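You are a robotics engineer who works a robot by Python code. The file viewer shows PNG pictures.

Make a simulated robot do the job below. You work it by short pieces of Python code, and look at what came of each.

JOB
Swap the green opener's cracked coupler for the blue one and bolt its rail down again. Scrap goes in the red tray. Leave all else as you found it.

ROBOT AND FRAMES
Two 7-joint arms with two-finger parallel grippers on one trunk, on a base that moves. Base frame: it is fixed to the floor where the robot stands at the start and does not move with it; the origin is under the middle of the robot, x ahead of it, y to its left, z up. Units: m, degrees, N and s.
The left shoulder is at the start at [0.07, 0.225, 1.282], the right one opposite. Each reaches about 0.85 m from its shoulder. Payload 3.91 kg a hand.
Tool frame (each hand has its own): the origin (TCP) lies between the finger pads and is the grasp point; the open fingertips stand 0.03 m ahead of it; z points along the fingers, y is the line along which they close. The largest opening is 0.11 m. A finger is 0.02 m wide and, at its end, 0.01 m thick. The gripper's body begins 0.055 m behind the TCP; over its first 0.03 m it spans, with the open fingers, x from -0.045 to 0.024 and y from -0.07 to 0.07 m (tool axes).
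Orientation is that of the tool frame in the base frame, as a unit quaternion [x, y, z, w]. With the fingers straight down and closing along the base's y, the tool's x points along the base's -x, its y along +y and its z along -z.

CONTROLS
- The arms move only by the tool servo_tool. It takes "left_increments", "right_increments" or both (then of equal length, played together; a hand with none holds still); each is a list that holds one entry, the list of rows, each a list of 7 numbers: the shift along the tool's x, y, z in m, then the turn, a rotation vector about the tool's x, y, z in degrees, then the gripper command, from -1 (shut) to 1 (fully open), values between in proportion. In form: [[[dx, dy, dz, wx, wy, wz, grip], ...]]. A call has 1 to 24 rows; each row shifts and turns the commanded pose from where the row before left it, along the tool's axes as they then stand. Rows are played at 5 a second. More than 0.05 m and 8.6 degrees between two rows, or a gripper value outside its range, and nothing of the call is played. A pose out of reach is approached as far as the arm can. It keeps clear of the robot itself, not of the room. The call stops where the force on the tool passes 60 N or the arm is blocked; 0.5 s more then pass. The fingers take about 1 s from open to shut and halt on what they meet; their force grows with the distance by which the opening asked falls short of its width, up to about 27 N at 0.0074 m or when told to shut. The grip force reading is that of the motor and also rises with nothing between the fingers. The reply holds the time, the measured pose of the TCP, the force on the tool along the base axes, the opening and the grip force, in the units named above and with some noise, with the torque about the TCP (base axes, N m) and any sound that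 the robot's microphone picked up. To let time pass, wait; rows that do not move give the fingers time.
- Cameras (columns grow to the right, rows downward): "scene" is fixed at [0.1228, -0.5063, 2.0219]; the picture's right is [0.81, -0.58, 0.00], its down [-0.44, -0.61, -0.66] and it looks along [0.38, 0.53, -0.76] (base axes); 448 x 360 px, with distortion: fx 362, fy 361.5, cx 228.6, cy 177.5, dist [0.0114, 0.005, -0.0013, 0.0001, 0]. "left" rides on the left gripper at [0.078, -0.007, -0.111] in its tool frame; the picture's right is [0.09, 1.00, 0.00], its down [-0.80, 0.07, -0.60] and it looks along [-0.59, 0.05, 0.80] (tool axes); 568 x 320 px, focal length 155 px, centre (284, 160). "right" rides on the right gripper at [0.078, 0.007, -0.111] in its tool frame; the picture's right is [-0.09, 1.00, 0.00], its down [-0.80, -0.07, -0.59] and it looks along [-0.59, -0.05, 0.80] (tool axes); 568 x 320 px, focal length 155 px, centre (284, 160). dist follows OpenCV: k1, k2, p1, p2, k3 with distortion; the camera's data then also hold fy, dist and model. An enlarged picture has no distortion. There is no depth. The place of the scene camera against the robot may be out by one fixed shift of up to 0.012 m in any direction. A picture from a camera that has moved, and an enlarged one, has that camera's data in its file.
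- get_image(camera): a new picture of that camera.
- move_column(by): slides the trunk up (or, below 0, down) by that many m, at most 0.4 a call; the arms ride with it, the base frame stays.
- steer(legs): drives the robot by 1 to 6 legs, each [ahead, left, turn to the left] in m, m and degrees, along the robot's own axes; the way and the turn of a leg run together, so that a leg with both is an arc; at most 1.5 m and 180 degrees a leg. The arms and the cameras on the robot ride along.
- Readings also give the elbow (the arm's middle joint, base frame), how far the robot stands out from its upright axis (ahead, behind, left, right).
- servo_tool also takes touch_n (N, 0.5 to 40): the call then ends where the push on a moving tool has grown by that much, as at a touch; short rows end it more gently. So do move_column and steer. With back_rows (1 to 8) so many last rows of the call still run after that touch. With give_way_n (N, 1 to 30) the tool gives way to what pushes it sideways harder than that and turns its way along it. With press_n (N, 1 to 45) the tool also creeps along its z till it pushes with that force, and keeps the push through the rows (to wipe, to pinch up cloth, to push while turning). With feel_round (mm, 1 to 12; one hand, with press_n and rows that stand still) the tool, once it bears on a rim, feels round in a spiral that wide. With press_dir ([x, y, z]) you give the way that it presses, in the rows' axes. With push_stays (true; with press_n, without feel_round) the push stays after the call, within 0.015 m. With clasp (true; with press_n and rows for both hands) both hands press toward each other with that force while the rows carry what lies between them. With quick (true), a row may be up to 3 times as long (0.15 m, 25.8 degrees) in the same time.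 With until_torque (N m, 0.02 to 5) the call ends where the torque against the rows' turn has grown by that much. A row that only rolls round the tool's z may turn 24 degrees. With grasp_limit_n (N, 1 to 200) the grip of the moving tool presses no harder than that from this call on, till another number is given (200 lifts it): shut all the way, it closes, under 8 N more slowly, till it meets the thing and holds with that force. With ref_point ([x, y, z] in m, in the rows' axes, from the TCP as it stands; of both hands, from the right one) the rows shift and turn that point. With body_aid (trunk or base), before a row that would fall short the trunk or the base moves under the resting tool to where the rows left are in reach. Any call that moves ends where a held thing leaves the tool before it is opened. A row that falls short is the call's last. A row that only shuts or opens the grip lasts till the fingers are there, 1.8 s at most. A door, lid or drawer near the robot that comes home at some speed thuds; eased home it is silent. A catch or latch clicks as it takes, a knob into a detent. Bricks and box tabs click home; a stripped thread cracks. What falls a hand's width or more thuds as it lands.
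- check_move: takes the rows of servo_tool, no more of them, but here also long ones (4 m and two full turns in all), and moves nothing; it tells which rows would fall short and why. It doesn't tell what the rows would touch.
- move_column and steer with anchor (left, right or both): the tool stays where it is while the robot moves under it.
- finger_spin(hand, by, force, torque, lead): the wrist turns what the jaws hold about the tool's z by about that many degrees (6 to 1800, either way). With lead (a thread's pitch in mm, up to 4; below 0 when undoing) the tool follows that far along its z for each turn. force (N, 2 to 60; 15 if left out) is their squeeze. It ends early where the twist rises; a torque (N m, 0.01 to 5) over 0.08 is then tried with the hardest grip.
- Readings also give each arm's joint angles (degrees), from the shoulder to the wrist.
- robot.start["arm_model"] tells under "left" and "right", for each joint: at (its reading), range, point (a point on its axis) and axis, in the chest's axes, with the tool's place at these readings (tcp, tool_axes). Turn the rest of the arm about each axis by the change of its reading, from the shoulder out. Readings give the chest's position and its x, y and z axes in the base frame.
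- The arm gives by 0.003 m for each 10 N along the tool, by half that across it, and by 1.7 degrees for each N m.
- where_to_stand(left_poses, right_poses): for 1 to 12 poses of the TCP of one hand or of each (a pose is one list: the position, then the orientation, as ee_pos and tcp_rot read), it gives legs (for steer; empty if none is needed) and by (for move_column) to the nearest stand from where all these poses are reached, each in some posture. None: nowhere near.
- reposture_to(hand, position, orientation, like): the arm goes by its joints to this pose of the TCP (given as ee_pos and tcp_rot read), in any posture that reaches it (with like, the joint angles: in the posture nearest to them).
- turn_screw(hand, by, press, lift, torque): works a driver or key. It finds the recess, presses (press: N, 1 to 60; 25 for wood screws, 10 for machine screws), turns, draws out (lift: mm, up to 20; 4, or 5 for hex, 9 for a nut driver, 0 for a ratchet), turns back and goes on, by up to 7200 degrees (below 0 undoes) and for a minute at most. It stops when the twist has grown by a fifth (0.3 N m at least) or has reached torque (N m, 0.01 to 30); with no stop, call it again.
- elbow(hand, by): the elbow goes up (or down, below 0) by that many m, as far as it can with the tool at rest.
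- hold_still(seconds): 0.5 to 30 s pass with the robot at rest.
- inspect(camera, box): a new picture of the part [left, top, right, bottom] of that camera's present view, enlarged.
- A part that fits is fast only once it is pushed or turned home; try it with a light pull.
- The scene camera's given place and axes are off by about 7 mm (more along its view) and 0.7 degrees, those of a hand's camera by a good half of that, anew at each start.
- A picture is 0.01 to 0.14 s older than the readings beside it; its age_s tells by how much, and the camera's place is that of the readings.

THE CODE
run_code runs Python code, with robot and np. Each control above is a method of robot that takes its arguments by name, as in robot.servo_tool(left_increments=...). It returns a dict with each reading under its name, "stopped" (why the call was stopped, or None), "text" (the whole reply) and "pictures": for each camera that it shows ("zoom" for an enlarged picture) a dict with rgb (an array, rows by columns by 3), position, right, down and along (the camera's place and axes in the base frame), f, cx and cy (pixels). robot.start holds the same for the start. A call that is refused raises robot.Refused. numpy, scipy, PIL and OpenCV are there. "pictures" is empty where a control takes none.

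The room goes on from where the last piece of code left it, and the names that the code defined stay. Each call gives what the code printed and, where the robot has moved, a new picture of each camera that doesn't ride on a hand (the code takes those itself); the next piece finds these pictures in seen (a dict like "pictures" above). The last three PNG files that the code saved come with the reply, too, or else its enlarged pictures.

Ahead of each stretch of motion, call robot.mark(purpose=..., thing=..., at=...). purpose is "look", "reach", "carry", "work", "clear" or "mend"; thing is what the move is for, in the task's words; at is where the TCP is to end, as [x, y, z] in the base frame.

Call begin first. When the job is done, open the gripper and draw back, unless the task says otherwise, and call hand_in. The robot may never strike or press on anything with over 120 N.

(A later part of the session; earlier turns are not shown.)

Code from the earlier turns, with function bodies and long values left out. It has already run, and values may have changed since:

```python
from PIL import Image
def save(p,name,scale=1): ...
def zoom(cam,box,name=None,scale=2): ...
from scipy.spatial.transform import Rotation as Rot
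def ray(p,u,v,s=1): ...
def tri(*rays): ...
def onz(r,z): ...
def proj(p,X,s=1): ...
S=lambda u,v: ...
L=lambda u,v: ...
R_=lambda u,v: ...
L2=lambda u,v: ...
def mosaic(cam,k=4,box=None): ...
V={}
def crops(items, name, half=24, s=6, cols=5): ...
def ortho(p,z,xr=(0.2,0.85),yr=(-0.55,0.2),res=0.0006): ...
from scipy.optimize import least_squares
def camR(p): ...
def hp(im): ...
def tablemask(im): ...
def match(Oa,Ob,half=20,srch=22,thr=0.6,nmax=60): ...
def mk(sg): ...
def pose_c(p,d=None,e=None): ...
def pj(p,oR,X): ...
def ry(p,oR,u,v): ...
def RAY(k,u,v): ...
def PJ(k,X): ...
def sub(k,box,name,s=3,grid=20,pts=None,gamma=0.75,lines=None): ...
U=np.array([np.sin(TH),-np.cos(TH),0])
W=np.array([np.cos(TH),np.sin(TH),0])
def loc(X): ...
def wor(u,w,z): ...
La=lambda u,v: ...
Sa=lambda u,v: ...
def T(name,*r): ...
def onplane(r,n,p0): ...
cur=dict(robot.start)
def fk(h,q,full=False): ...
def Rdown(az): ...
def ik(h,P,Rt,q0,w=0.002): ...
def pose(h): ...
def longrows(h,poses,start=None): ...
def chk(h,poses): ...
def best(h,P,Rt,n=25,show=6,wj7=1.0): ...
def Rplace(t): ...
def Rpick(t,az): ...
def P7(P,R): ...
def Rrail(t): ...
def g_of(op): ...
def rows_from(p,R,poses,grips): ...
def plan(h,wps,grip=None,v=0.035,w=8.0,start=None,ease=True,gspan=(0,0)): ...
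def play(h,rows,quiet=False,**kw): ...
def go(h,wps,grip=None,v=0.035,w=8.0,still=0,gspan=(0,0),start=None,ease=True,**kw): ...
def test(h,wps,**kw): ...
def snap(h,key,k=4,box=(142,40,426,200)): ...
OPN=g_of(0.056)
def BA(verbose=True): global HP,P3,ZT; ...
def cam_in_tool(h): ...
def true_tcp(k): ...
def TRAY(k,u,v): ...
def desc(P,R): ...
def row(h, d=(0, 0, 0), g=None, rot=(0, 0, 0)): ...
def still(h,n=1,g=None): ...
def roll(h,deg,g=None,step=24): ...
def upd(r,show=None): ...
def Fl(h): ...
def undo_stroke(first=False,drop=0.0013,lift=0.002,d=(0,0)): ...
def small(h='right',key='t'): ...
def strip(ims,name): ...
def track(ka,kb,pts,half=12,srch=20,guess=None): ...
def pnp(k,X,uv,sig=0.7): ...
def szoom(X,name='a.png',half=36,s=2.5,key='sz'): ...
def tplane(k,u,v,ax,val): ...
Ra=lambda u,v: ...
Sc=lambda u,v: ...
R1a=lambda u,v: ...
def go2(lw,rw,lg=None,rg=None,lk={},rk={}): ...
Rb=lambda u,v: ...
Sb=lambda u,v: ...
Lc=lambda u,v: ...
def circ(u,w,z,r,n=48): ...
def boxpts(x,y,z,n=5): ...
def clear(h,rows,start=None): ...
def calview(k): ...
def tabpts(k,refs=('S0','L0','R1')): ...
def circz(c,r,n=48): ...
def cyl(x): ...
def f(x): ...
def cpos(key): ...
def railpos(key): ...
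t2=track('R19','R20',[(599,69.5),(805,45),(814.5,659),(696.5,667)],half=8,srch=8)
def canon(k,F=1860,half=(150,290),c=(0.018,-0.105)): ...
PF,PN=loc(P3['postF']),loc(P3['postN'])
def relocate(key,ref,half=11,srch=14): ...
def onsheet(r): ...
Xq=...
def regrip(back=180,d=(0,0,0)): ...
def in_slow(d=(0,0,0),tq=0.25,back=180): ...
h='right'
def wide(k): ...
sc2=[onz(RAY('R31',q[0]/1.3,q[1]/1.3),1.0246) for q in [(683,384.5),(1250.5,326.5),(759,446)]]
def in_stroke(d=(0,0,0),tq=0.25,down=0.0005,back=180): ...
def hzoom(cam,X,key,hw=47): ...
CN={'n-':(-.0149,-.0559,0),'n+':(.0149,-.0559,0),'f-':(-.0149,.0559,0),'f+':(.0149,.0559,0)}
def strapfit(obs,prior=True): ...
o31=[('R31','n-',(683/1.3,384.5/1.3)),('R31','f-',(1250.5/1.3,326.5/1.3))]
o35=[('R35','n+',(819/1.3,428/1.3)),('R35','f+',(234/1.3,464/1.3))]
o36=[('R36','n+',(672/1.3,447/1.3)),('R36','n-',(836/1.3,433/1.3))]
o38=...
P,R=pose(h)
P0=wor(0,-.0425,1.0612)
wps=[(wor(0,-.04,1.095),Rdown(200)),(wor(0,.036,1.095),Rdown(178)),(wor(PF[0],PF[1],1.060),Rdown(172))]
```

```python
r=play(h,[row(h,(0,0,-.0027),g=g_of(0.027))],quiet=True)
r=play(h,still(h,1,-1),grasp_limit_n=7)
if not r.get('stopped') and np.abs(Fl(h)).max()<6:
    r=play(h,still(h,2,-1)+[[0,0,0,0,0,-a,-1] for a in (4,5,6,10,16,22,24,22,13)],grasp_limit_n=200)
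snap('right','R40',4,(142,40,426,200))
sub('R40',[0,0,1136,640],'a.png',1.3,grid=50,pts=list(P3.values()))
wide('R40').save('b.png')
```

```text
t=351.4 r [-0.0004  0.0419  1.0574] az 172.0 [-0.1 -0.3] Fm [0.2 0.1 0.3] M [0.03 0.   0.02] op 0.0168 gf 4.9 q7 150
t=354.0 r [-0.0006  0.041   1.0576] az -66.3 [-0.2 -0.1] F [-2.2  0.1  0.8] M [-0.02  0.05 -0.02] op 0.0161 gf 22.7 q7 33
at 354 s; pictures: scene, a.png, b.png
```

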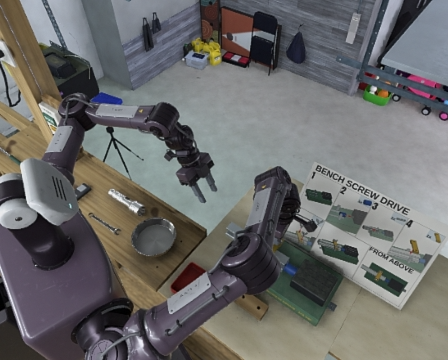

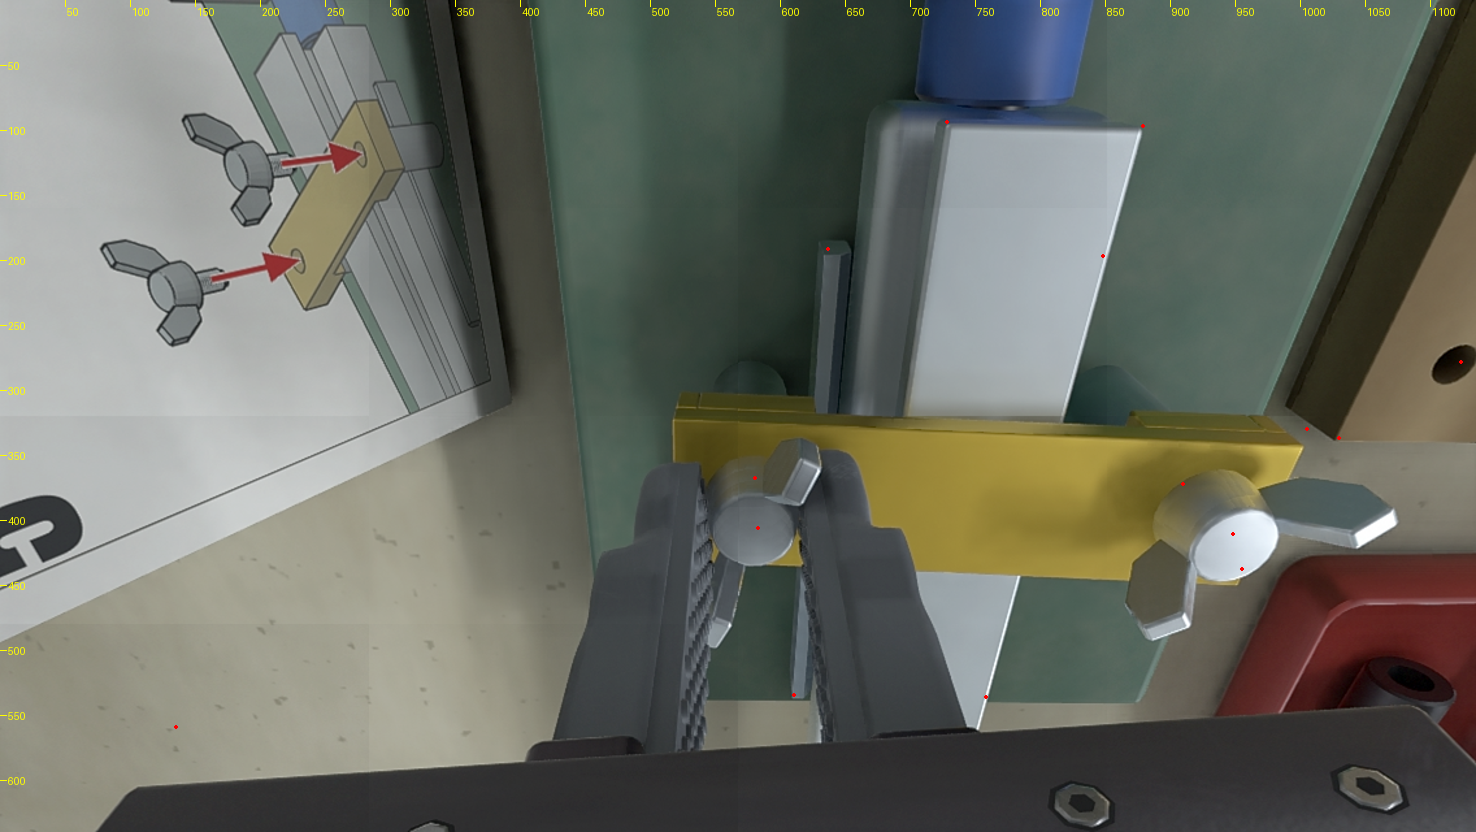

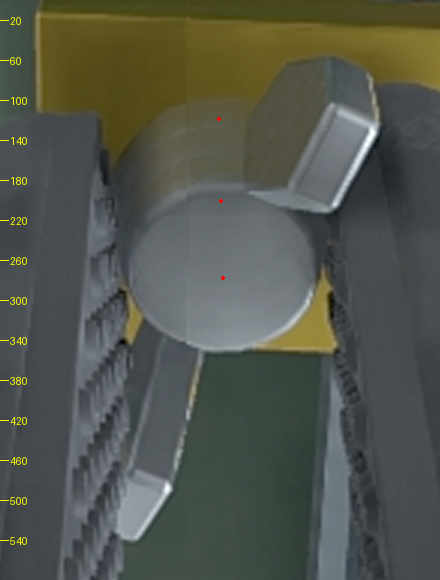

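```python
uv40=np.array([(1336,439),(823,251.5),(790,697),(490,380),(411,412.5),(1453.5,364.5)])/1.3
pnp('R40',[P3['blkD'],P3['gF+o'],P3['gF-o'],Xq[6],Xq[7],P3['hole1']],uv40)
hzoom('left',wor(0,-.02,1.025),'L21');sub('L21',[0,0,568,320],'a.png',2.5,grid=50)
nl=('hole2','blkB','blkC','guideN+','gF+o');ul=np.array([(152,164),(73,208),(273,222),(690,306),(967,329)])/2.5
t=track('L20','L21',ul,half=10,srch=16);print(t[:,2]);pnp('L21',[P3[n] for n in nl],t)
tc=track('L20','L21',[(1157/2.5,392/2.5)],half=6,srch=16);print(tc)
strapfit([('R40','n+',(1303/1.3,446/1.3)),('R40','f+',(673/1.3,420/1.3)),('R40','n-',(1238/1.3,584/1.3)),('L21','f-',tc[0,:2])])
print('near bolt top',loc(onplane(RAY('R40',1235/1.3,543.5/1.3),W,P3['postN'])),loc(onplane(RAY('R40',1235/1.3,543.5/1.3),U,P3['postN'])))
szoom(wor(0.02,0,1.0),'b.png',key='S9')
```

```text
R40 res 2.1 true loc [0.0003 0.0415 1.0582] az -66.32 z(uw) [-0.2  -0.18] | read loc [-0.0006  0.041   1.0576] az -66.33 z(uw) [-0.18 -0.15]
272.8295880589095 159.73291170923744
[0.9859 0.9925 0.9904 0.9313 0.9315]
L21 res 2.0 true loc [-0.2524  0.      1.1394] az 107.42 z(uw) [27.18 -0.11] | read loc [-0.252  -0.      1.1399] az 107.32 z(uw) [27.14 -0.08]
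[[477.8707 162.2431   0.8694]]
centre [-0.0004  0.0016  1.0267] rot deg [-2.46  0.37 -0.49] top z at w=-.042,.0147,.042: [1.0285 1.0261 1.0249] res 13.6
near bolt top [ 0.0005 -0.0422  1.0401] [-0.     -0.0428  1.0392]
at 354 s; pictures: a.png, b.png
```

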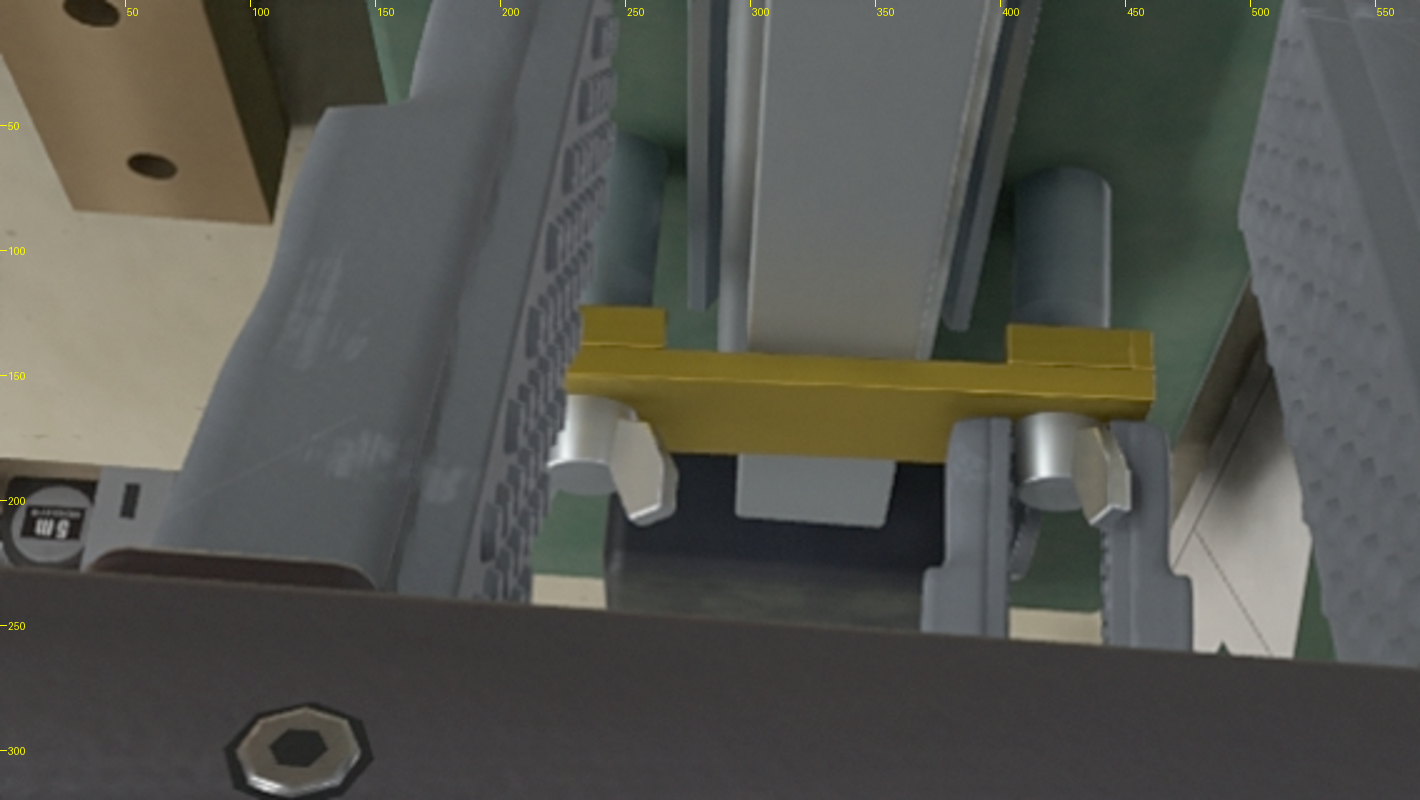

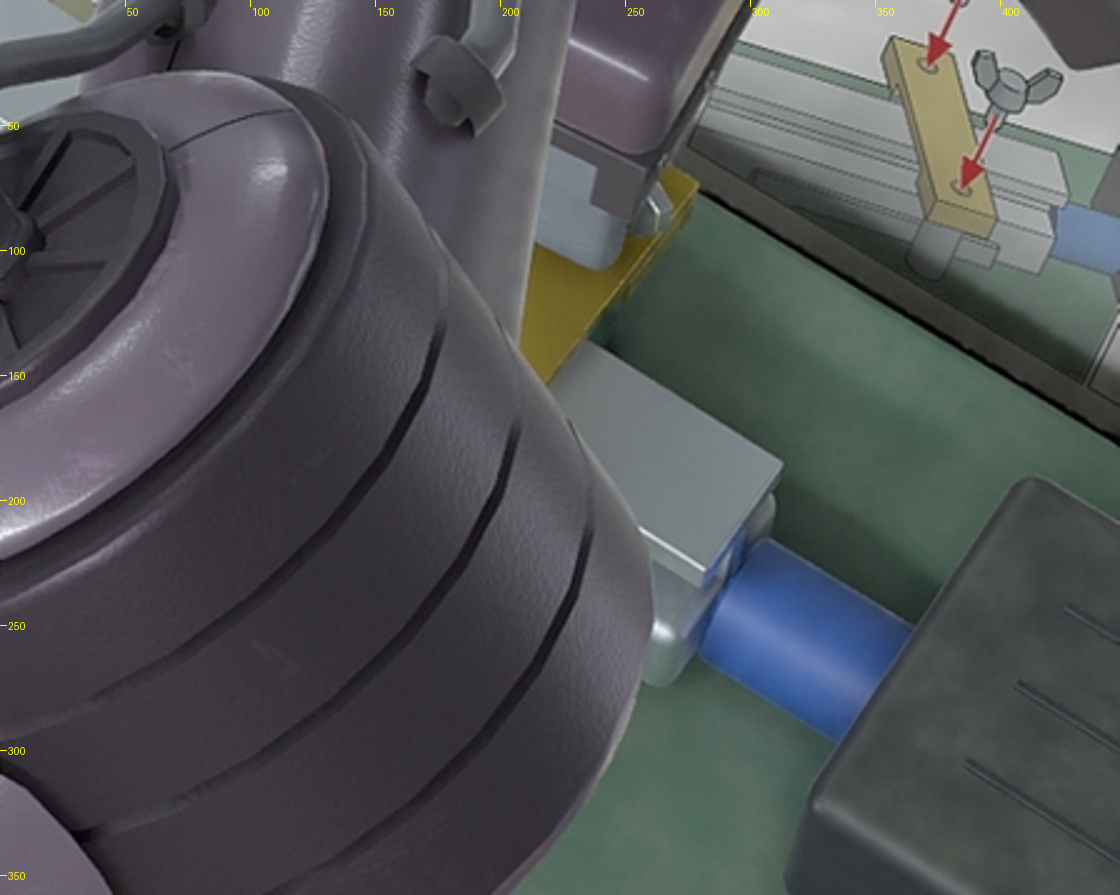

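```python
strapfit([('R40','n+',(1303/1.3,446/1.3)),('R40','f+',(673/1.3,420/1.3)),('R40','n-',(1238/1.3,584/1.3)),('L21','f-',(1154/2.5,400/2.5)),('S9','f+',(699/2.5,183/2.5))])
strapfit([('S8','f+',(699/2.5,179/2.5)),('S8','f-',(573/2.5,104/2.5))]+[('R20',c,q[:2]) for c,q in zip(('f-','f+','n+','n-'),t2)])
T('rail f',RAY('R40',945/1.3,125/1.3),RAY('S9',783/2.5,464/2.5),RAY('L21',884/2.5,527/2.5))
T('rail n',RAY('R40',1142/1.3,129/1.3),RAY('S9',706/2.5,571/2.5),RAY('L21',736/2.5,517/2.5))
T('rail f before',RAY('R35',367/1.3,168/1.3),RAY('L20',886/2.5,525/2.5))
T('rail n before',RAY('R35',548/1.3,148/1.3),RAY('L20',737/2.5,514/2.5))
strip([sub(k,[190,30,330,250],None,4,grid=0) for k in('S8','S9')],'a.png')
a=sub('L20',[215,105,475,215],None,5,grid=20);b=sub('L21',[215,105,475,215],None,5,grid=20)
o=Image.new('RGB',(a.width,a.height*2));o.paste(a,(0,0));o.paste(b,(0,a.height));o.save('b.png')
```

```text
centre [-0.0008  0.0003  1.0256] rot deg [-2.    0.16 -0.69] top z at w=-.042,.0147,.042: [1.0271 1.0251 1.0242] res 0.8
centre [0.0002 0.0002 1.0245] rot deg [ 0.07 -0.15 -0.22] top z at w=-.042,.0147,.042: [1.0245 1.0246 1.0246] res 1.5
rail f [ 0.5927 -0.1724  1.0189] loc [0.0601 0.0141 1.0189] [0.2, 0.5, 0.5]
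rail n [ 0.5643 -0.1812  1.0194] loc [ 0.06   -0.0156  1.0194] [0.2, 0.1, 0.1]
rail f before [ 0.593  -0.172   1.0194] loc [0.0599 0.0146 1.0194] [0.1, 0.1]
rail n before [ 0.5646 -0.181   1.0195] loc [ 0.0599 -0.0152  1.0195] [0.4, 0.4]
at 354 s; pictures: a.png, b.png
```

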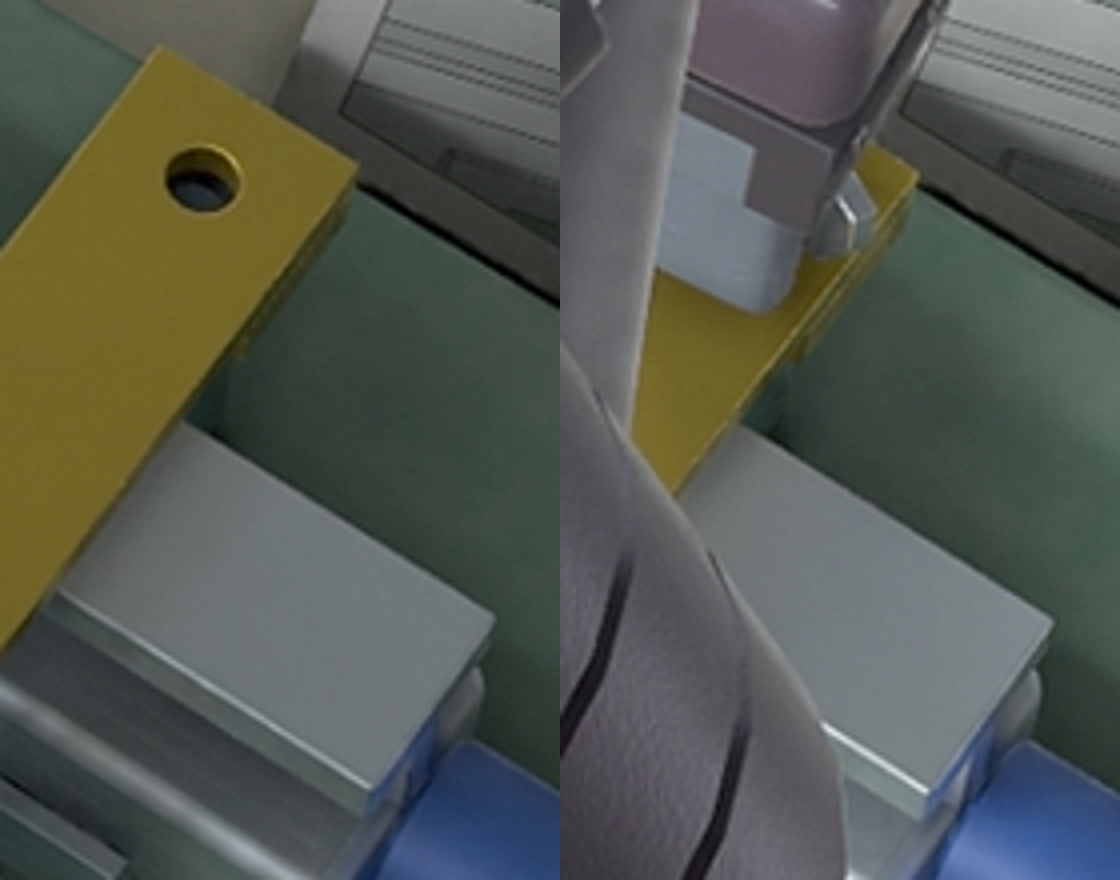

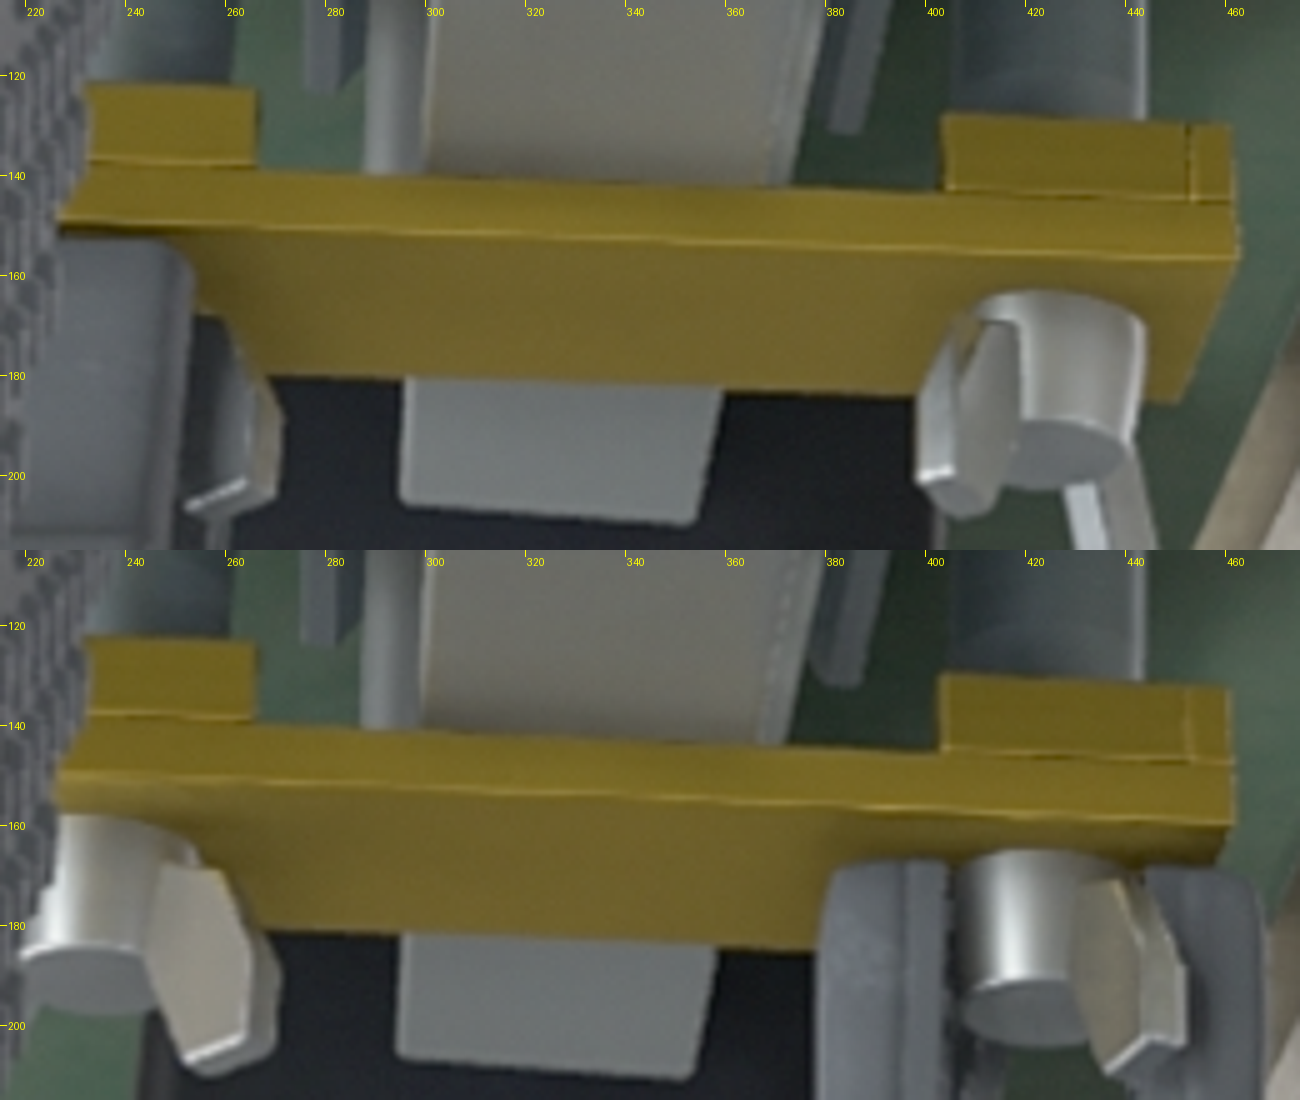

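```python
def edge_y(k,x,y0,hw=5):
    g=np.asarray(V[k]['rgb']).astype(float)[:,int(x)-4:int(x)+5,:2].mean((1,2))
    y0=int(round(y0));s=g[y0-hw:y0+hw+1]-0.5*(g[y0-hw-2:y0+hw-1]+g[y0-hw+2:y0+hw+3]);i=int(np.argmax(s[1:-1]))+1
    return y0-hw+i+0.5+0.5*(s[i-1]-s[i+1])/(s[i-1]-2*s[i]+s[i+1])
def side(key,new=True):
    if new:
        z=robot.inspect(camera='left',box=[225,133,319,186])['pictures']['zoom'];z['cam']='left';z['tcp']=pose('left');V[key]=z
    t=track('L20',key,ul,half=10,srch=10);ok=t[:,2]>0.85
    p=V[key];X=np.array([P3[n] for n in nl])[ok]
    s=least_squares(lambda e:np.concatenate([((pj(p,pose_c(p,None,e),X)-t[ok,:2])/0.5).ravel(),e[:3]/0.0013,e[3:]/0.0025]),np.zeros(6),x_scale=0.001);p['e']=s.x
    xs=np.arange(246,452,12);pts=np.array([loc(onplane(RAY(key,x+.5,edge_y(key,x,149+(x-246)*.05,7)),U,wor(-.0153,0,0))) for x in xs])
    c=np.polyfit(pts[:,1],pts[:,2],1);rs=pts[:,2]-np.polyval(c,pts[:,1]);ok=np.abs(rs)<max(0.0003,np.median(np.abs(rs))*2);c=np.polyfit(pts[ok,1],pts[ok,2],1)
    print(key,'tilt %.2f deg'%np.degrees(c[0]),'top z at -.042,0,.042',np.polyval(c,[-.042,0,.042]),'n',ok.sum(),'rms',rs[ok].std().round(5))
    return c
def vstack(ims,name):
    o=Image.new('RGB',(max(i.width for i in ims),sum(i.height for i in ims)));y=0
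    for i in ims: o.paste(i,(0,y));y+=i.height
    o.save(name)
side('L20',False);side('L21',False)
r=play(h,[[0,0,-.0005,0,0,-8,-1]]+[[0,0,0,0,0,-a,-1] for a in (18,22,24,24,24,24,22,14)]+still(h,2))
side('L22')
vstack([sub(k,[215,105,475,215],None,4,grid=20) for k in('L21','L22')],'b.png')
snap('right','R41',4,(142,40,426,200))
sub('R41',[0,0,1136,640],'a.png',1.3,grid=50,pts=list(P3.values()))
```

```text
L20 tilt -2.61 deg top z at -.042,0,.042 [1.0273 1.0254 1.0235] n 18 rms 8e-05
L21 tilt -2.35 deg top z at -.042,0,.042 [1.0274 1.0257 1.024 ] n 18 rms 0.00012
t=356.2 r [0.0003 0.0417 1.0581] az 114.2 [ 0.1 -0.1] Fm [-0.4 -3.2  1.1] M [ 0.04  0.01 -0.05] op 0.0161 gf 23.5 q7 -145
L22 tilt -0.36 deg top z at -.042,0,.042 [1.0254 1.0251 1.0249] n 18 rms 8e-05
at 356 s; pictures: scene, b.png, a.png
```

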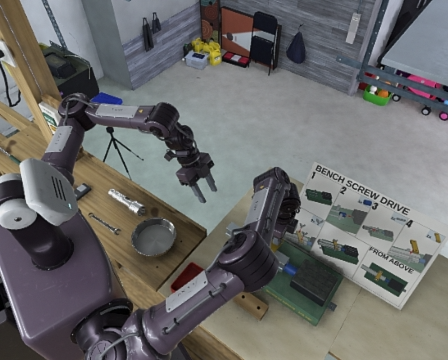

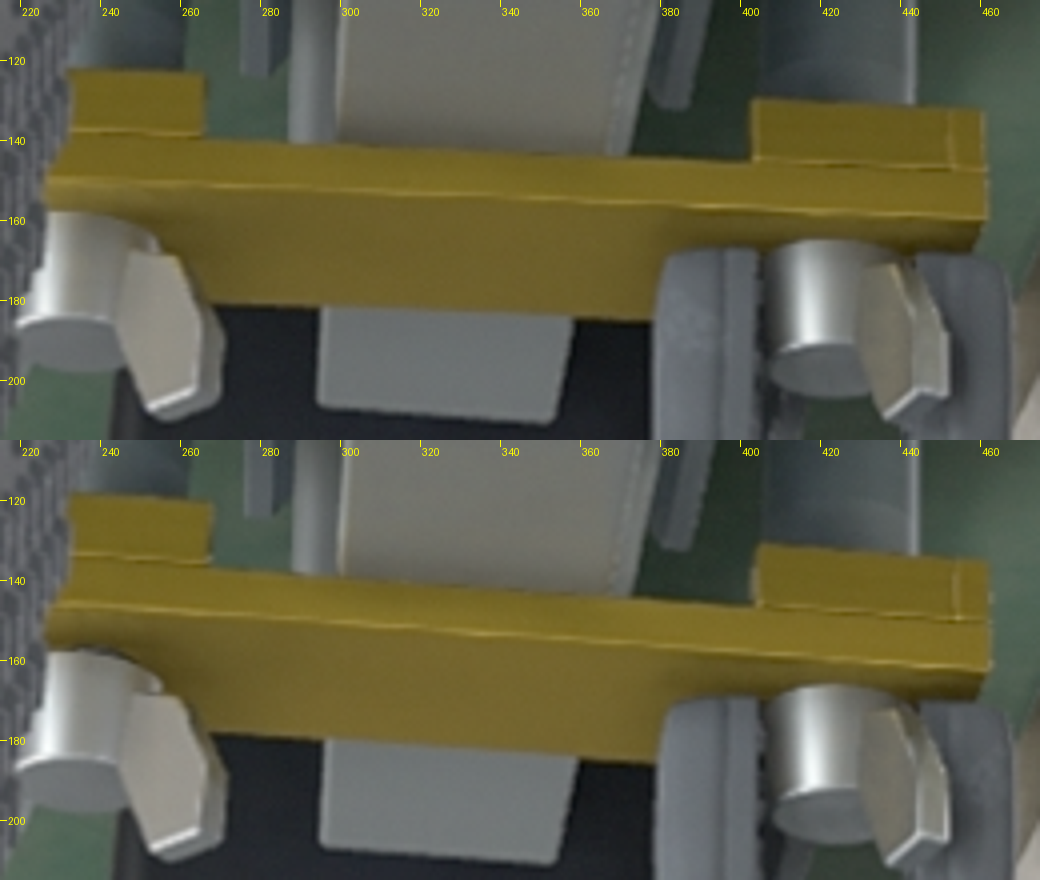

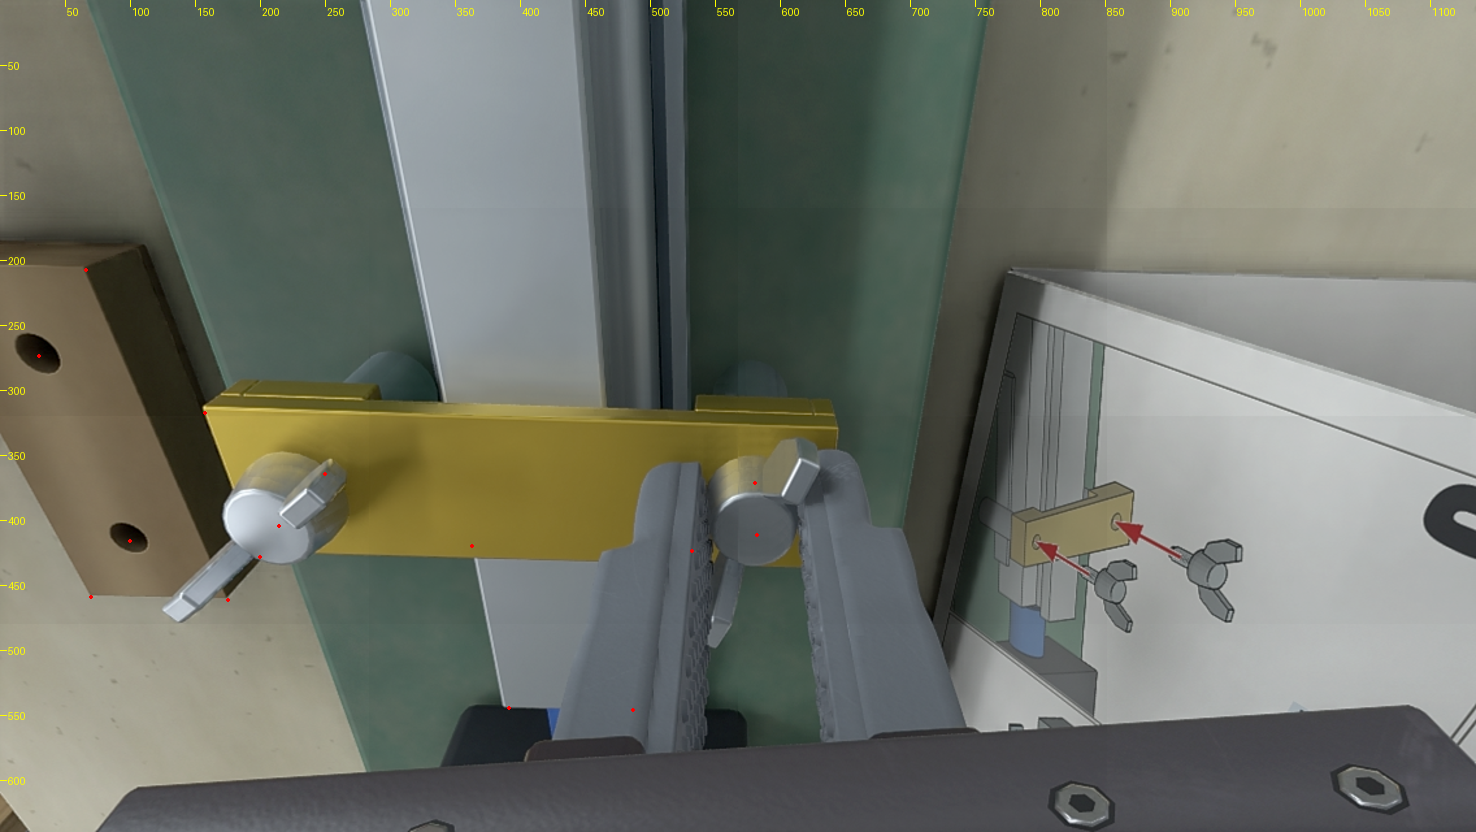

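```python
robot.mark(purpose='reach',thing='near wing bolt of the rail',at=list(map(float,wor(PN[0],PN[1],1.0603))))
play(h,still(h,1,OPN),quiet=True)
P,R=pose(h);P0=wor(0,.0423,1.0582)
wps=[(wor(0,.039,1.095),Rdown(103)),(wor(0,-.037,1.097),Rdown(70)),(wor(PN[0],PN[1],1.0615),Rdown(60))]
test(h,wps,v=0.025,start=(P0,R))
go(h,wps,v=0.025,start=(P0,R),grip=g_of(0.036),gspan=(0.7,1))
snap('right','R42',4,(142,40,426,200))
sub('R42',[0,0,1136,640],'a.png',1.3,grid=50,pts=list(P3.values()))
wide('R42').save('b.png')
```

```text
10 every row is in reach
t=360.0 r [-0.0002 -0.0423  1.0621] az 59.2 [-0.1  0.1] F [-0.2  0.1 -0.7] M [0.03 0.   0.01] op 0.0364 gf 0.0 q7 -85
at 360 s; pictures: scene, a.png, b.png
```

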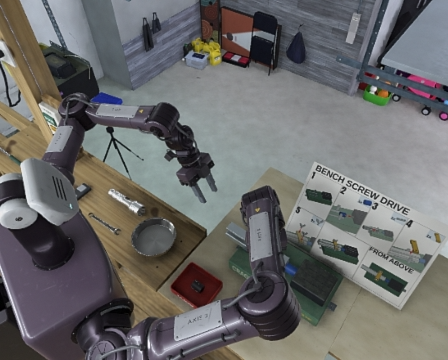

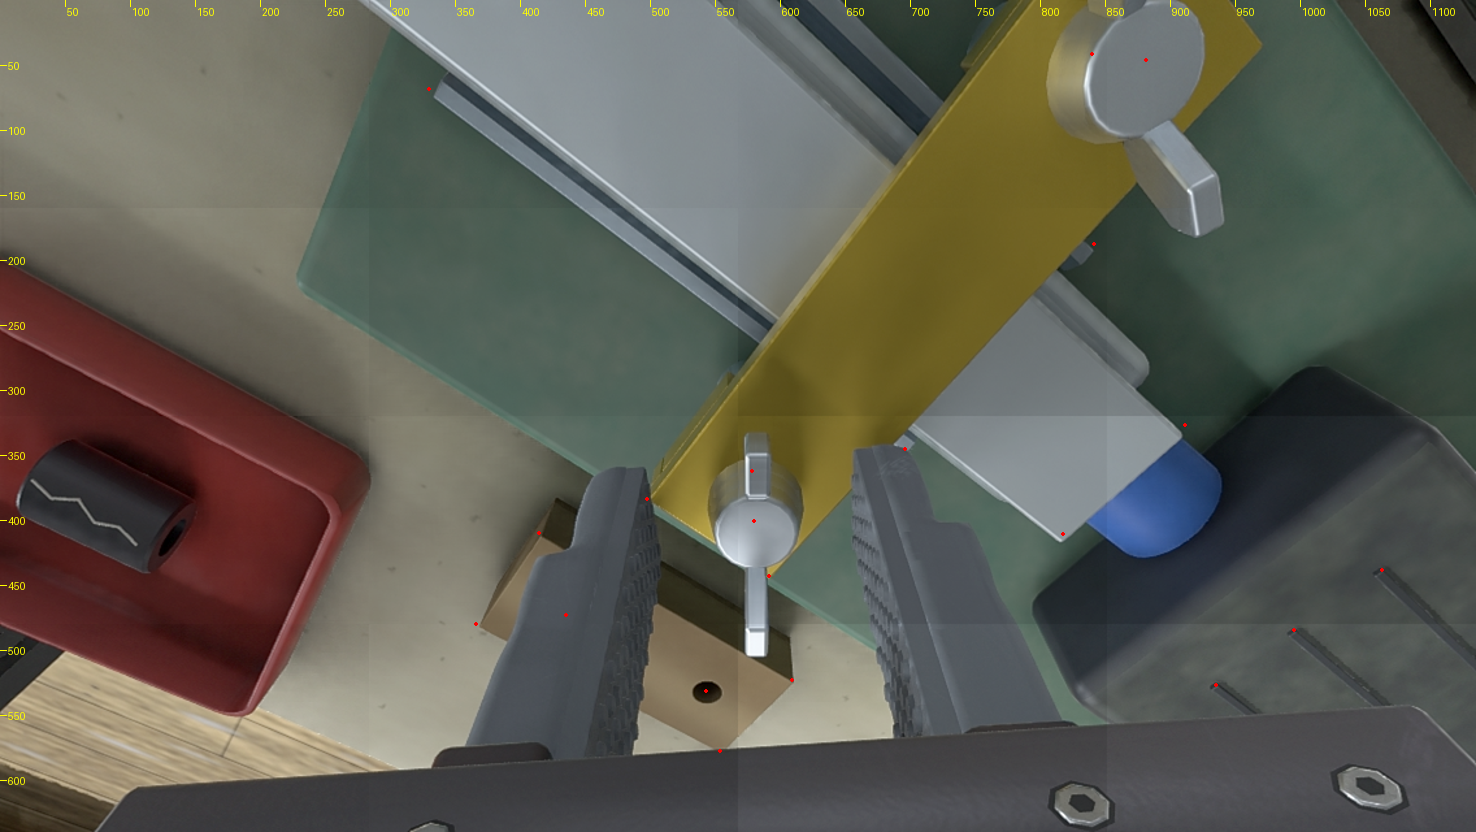

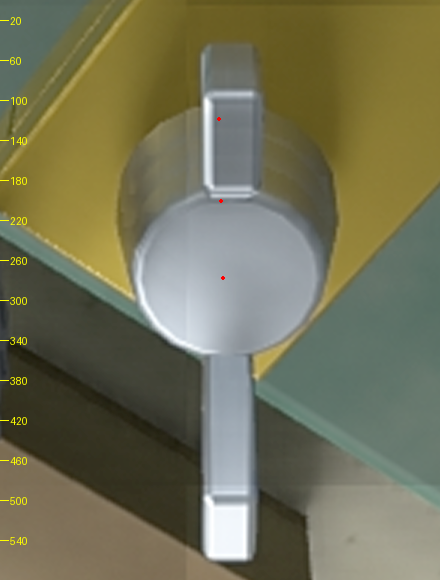

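```python
r=play(h,[[0,.0004,.0007,0,0,2,g_of(0.025)]],quiet=True)
r=play(h,still(h,1,-1),grasp_limit_n=7)
robot.mark(purpose='work',thing='near wing bolt of the rail',at=list(map(float,wor(0,-.042,1.058))))
def lag():
    # wing's lag from the place of the near wing in the picture
    small();im=np.asarray(wide('t')).astype(float).mean(2);return im
ims=[]
if not r.get('stopped') and np.abs(Fl(h)).max()<6:
    r=play(h,still(h,2,-1)+[[0,0,.0005,0,0,8,-1]]+[[0,0,0,0,0,a,-1] for a in (18,22,24,24,24,24,22,14)],grasp_limit_n=200,until_torque=0.25)
    small();ims.append(canon('t'));side('L23')
    for i in range(2):
        if r.get('stopped') or np.abs(Fl(h)).max()>7 or abs(cur['right_moment'][2])>0.11: break
        r=in_stroke();small();ims.append(canon('t'));side('L23')
strip(ims,'b.png')
```

```text
t=361.9 r [ 0.0004 -0.0428  1.0613] az 57.1 [-0.3  0.3] Fm [ 0.1 -0.   0.4] M [ 0.01 -0.01  0.02] op 0.0171 gf 6.4 q7 -83
t=364.6 r [ 0.0008 -0.0429  1.0593] az -122.5 [-0.1  0.3] F [0.8 0.6 0.9] M [ 0.01 -0.03  0.02] op 0.0164 gf 25.8 q7 97
L23 tilt -0.19 deg top z at -.042,0,.042 [1.0254 1.0252 1.0251] n 18 rms 5e-05
t=371.8 op 0.017 gf 5.2 F0 [0.1 0.4 0. ] F1 [ 1.  -0.5 -0.1] Mz 0.04 loc [ 0.0004 -0.0436  1.059 ] op 0.0161 27.1 az -122.5
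L23 tilt -0.21 deg top z at -.042,0,.042 [1.0255 1.0253 1.0251] n 18 rms 9e-05
t=378.4 op 0.0168 gf 5.1 F0 [0.3 0.  0.1] F1 [0.6 0.1 0.6] Mz 0.06 loc [ 0.0003 -0.0432  1.0589] op 0.0162 22.3 az -122.6
L23 tilt -0.25 deg top z at -.042,0,.042 [1.0253 1.0251 1.025 ] n 18 rms 6e-05
at 378 s; pictures: scene, b.png
```

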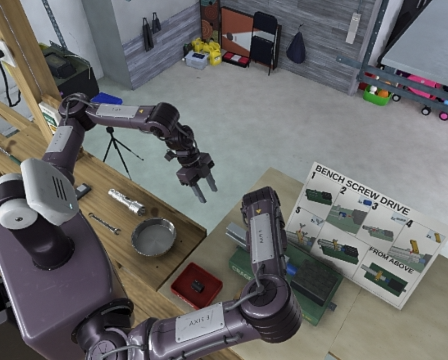

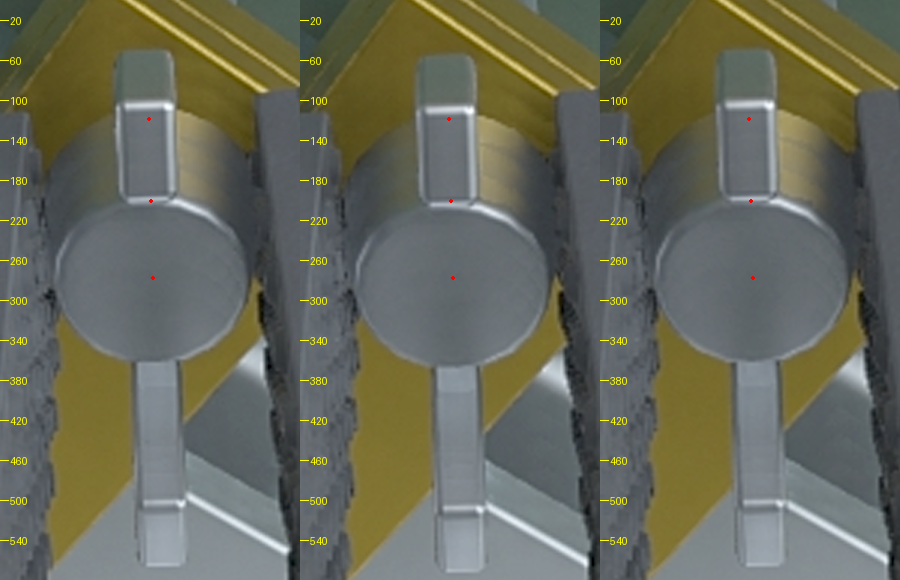

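```python
ims=[]
V['ref_w']=dict(V['t'])
def wingshift():
    small();t=track('ref_w','t',[(292,110)],half=14,srch=14)[0];return t[0]-292,t[2]
for i in range(2):
    r=in_stroke(down=0.0004);ws=wingshift();print('wing',ws);ims.append(canon('t'));side('L23')
    if r.get('stopped') or np.abs(Fl(h)).max()>7 or abs(cur['right_moment'][2])>0.11 or ws[0]<-7 or ws[1]<0.7: break
strip(ims,'b.png')
```

```text
t=385.5 op 0.0172 gf 5.1 F0 [0.  0.4 0.1] F1 [0.9 0.  0.6] Mz 0.05 loc [-0.0009 -0.0433  1.0572] op 0.0161 26.9 az -122.6
wing (np.float64(-0.3010527789592743), np.float64(0.9643474817276001))
L23 tilt -0.03 deg top z at -.042,0,.042 [1.0252 1.0252 1.0251] n 18 rms 4e-05
t=393.4 op 0.0172 gf 4.4 F0 [0.5 0.2 0. ] F1 [1.5 1.7 2.3] Mz 0.09 loc [ 0.0005 -0.041   1.0589] op 0.0161 21.7 az -122.4
wing (np.float64(1.6133846044540405), np.float64(0.6844784617424011))
L23 tilt 0.22 deg top z at -.042,0,.042 [1.0245 1.0246 1.0248] n 18 rms 9e-05
at 393 s; pictures: scene, b.png
```

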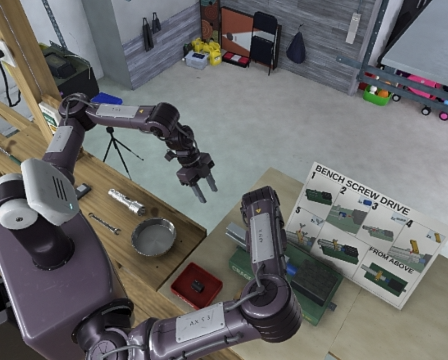

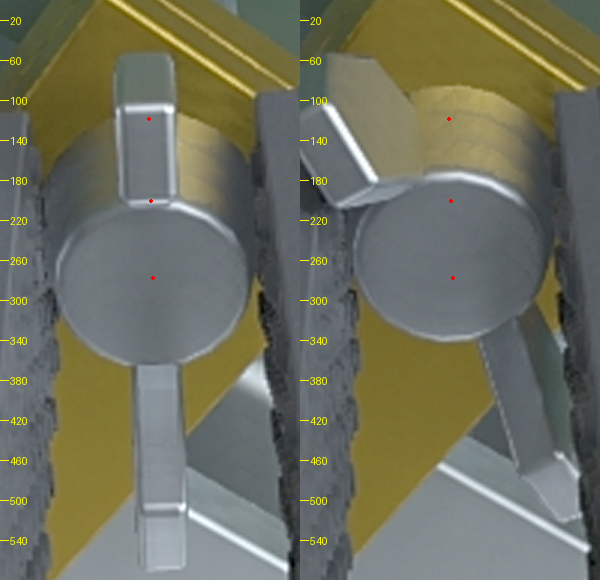

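```python
rows=[[0,0,0,0,0,4,-1]]*17
print(robot.check_move(right_increments=[rows])['text'])
r=play(h,rows+still(h,2),until_torque=0.27)
small();ims=[wide('t')];side('L23');strip(ims,'b.png')
```

```text
every row is in reach
t=400.2 r [-0.     -0.041   1.0581] az 173.0 [0.3 0.1] F [ 0.  -0.2 -1.2] M [-0.   -0.07  0.03] op 0.0158 gf 22.6 q7 160
  STOP: stopped in row 17 (right hand): the torque grew by the amount asked; the commanded pose is now the measured one {'stopped in row 17 (right hand)': 'the torque grew by the amount asked; the commanded pose is now the measured one'}
L23 tilt 0.11 deg top z at -.042,0,.042 [1.0252 1.0253 1.0253] n 18 rms 8e-05
at 400 s; pictures: scene, b.png
```

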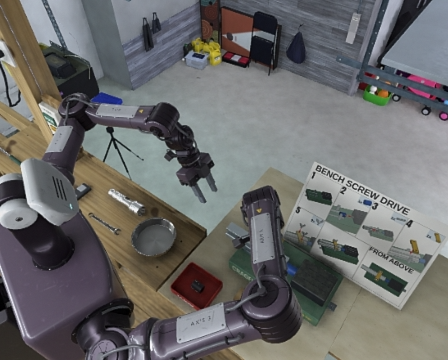

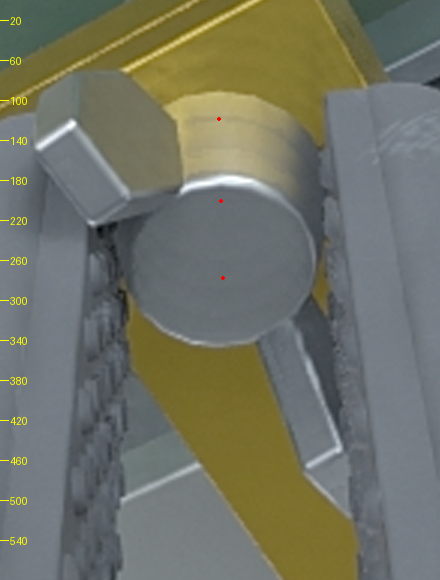

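```python
r=play(h,[[0,0,0,0,0,2,-1]]*6+still(h,2),until_torque=0.38)
side('L23')
```

```text
t=402.8 r [-0.0001 -0.0412  1.0581] az 163.0 [0.4 0.1] F [ 1.3 -0.3  0. ] M [-0.   -0.01  0.11] op 0.0158 gf 22.0 q7 169
  STOP: stopped in row 7 (right hand): the torque grew by the amount asked; the commanded pose is now the measured one {'stopped in row 7 (right hand)': 'the torque grew by the amount asked; the commanded pose is now the measured one'}
L23 tilt 0.10 deg top z at -.042,0,.042 [1.025  1.0251 1.0252] n 18 rms 7e-05
at 403 s; pictures: scene, 904_zoom.png
```

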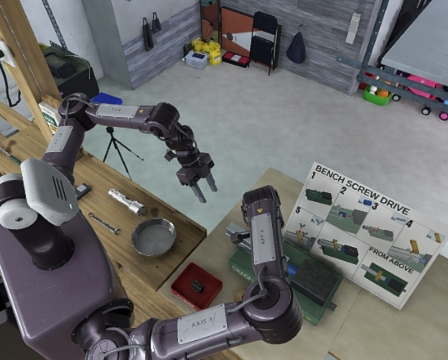

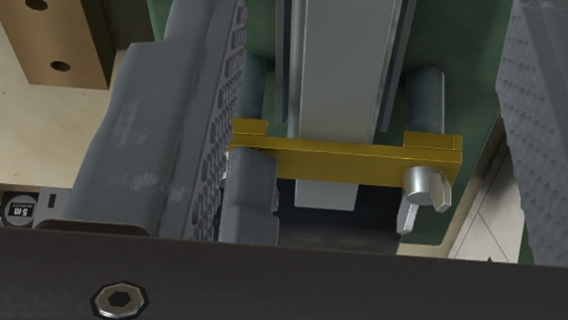

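```python
robot.mark(purpose='reach',thing='far wing bolt of the rail',at=list(map(float,wor(PF[0],PF[1],1.0575))))
play(h,still(h,1,OPN),quiet=True)
P,R=pose(h);P0=wor(0,-.0418,1.0582)
wps=[(wor(0,-.039,1.095),Rdown(182)),(wor(0,.036,1.095),Rdown(225)),(wor(PF[0],PF[1],1.0595),Rdown(242))]
test(h,wps,v=0.025,start=(P0,R))
go(h,wps,v=0.025,start=(P0,R),grip=g_of(0.04),gspan=(0.75,1))
snap('right','R43',4,(142,40,426,200))
sub('R43',[0,0,1136,640],'a.png',1.3,grid=50,pts=list(P3.values()))
wide('R43').save('b.png')
```

```text
12 every row is in reach
t=407.2 r [-0.0003  0.0422  1.0598] az -118.2 [-0.   0.1] F [-0.1 -1.2  0.2] M [-0.06 -0.01  0.02] op 0.0402 gf 0.1 q7 85
at 407 s; pictures: scene, a.png, b.png
```

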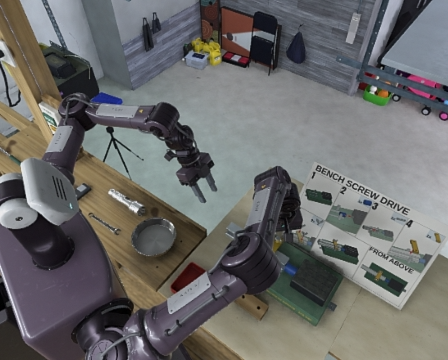

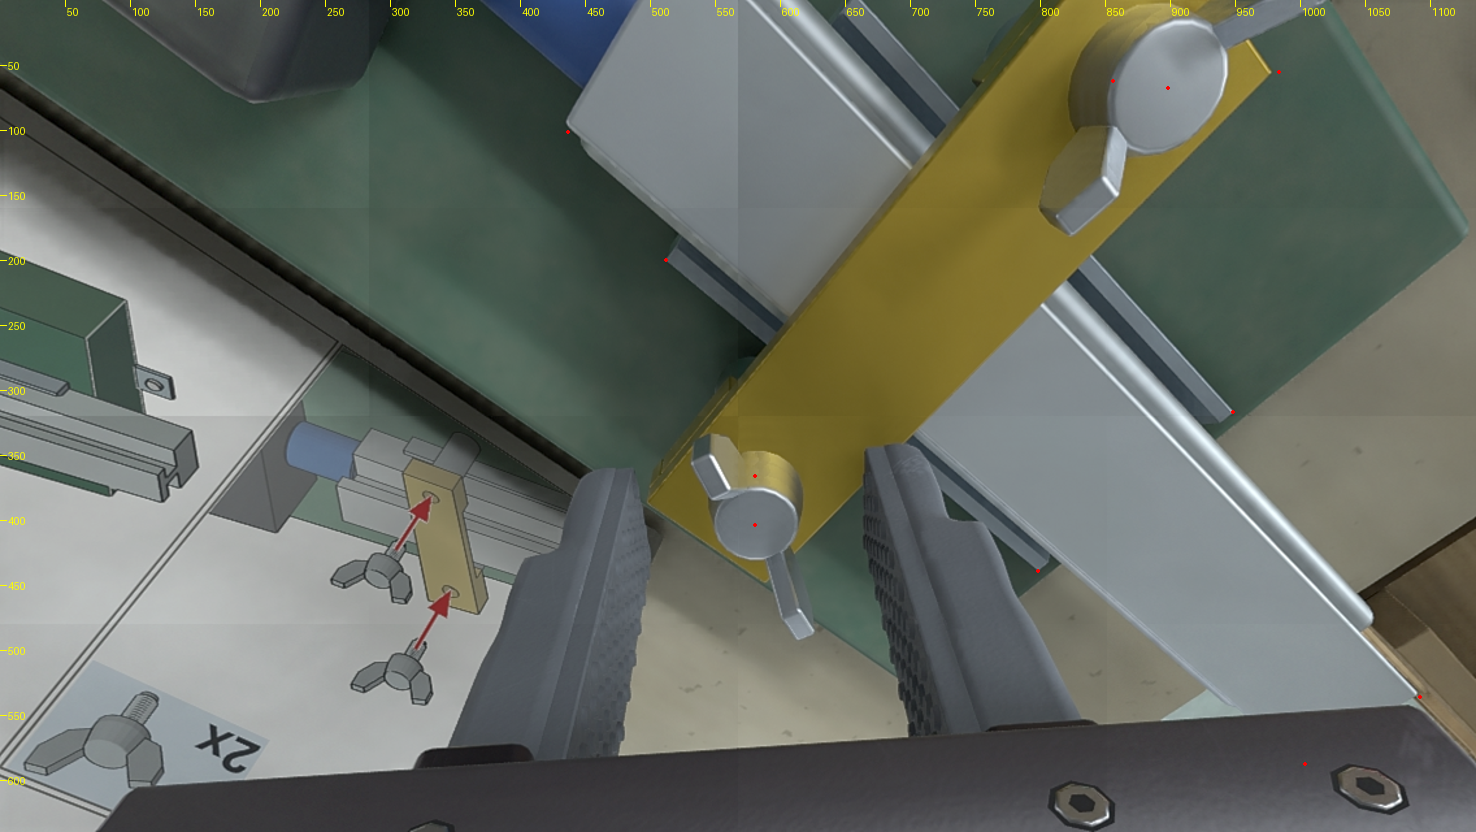

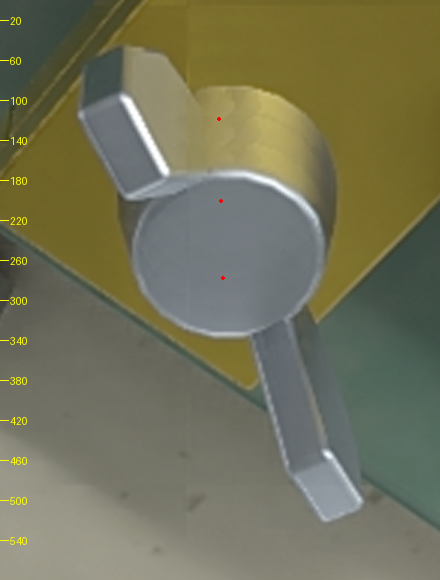

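```python
r=play(h,[[0.0003,.0005,.0022,0,0,0,g_of(0.027)]],quiet=True)
r=play(h,still(h,1,-1),grasp_limit_n=7)
robot.mark(purpose='work',thing='far wing bolt of the rail',at=list(map(float,wor(PF[0],PF[1],1.0575))))
if not r.get('stopped') and np.abs(Fl(h)).max()<6:
    rows=still(h,2,-1)+[[0,0,0,0,0,4,-1]]*20+still(h,2,-1)
    print(robot.check_move(right_increments=[rows])['text'])
    r=play(h,rows,grasp_limit_n=200,until_torque=0.42)
small();side('L24');strip([wide('t'),sub('L24',[215,105,475,215],None,3,grid=20)],'b.png')
```

```text
t=409.1 r [-0.0003  0.0409  1.0581] az -118.2 [ 0.1 -0.1] Fm [ 0.3 -0.4  0.1] M [-0.05 -0.03  0.01] op 0.0169 gf 4.7 q7 85
every row is in reach
t=415.1 r [-0.0005  0.0411  1.0586] az -173.5 [-0.1 -0.2] F [-1.  -0.5  0.3] M [0.14 0.06 0.06] op 0.0161 gf 22.9 q7 135
  STOP: stopped in row 17 (right hand): the torque grew by the amount asked; the commanded pose is now the measured one {'stopped in row 17 (right hand)': 'the torque grew by the amount asked; the commanded pose is now the measured one'}
L24 tilt -0.10 deg top z at -.042,0,.042 [1.0254 1.0254 1.0253] n 16 rms 0.0001
at 415 s; pictures: scene, b.png
```

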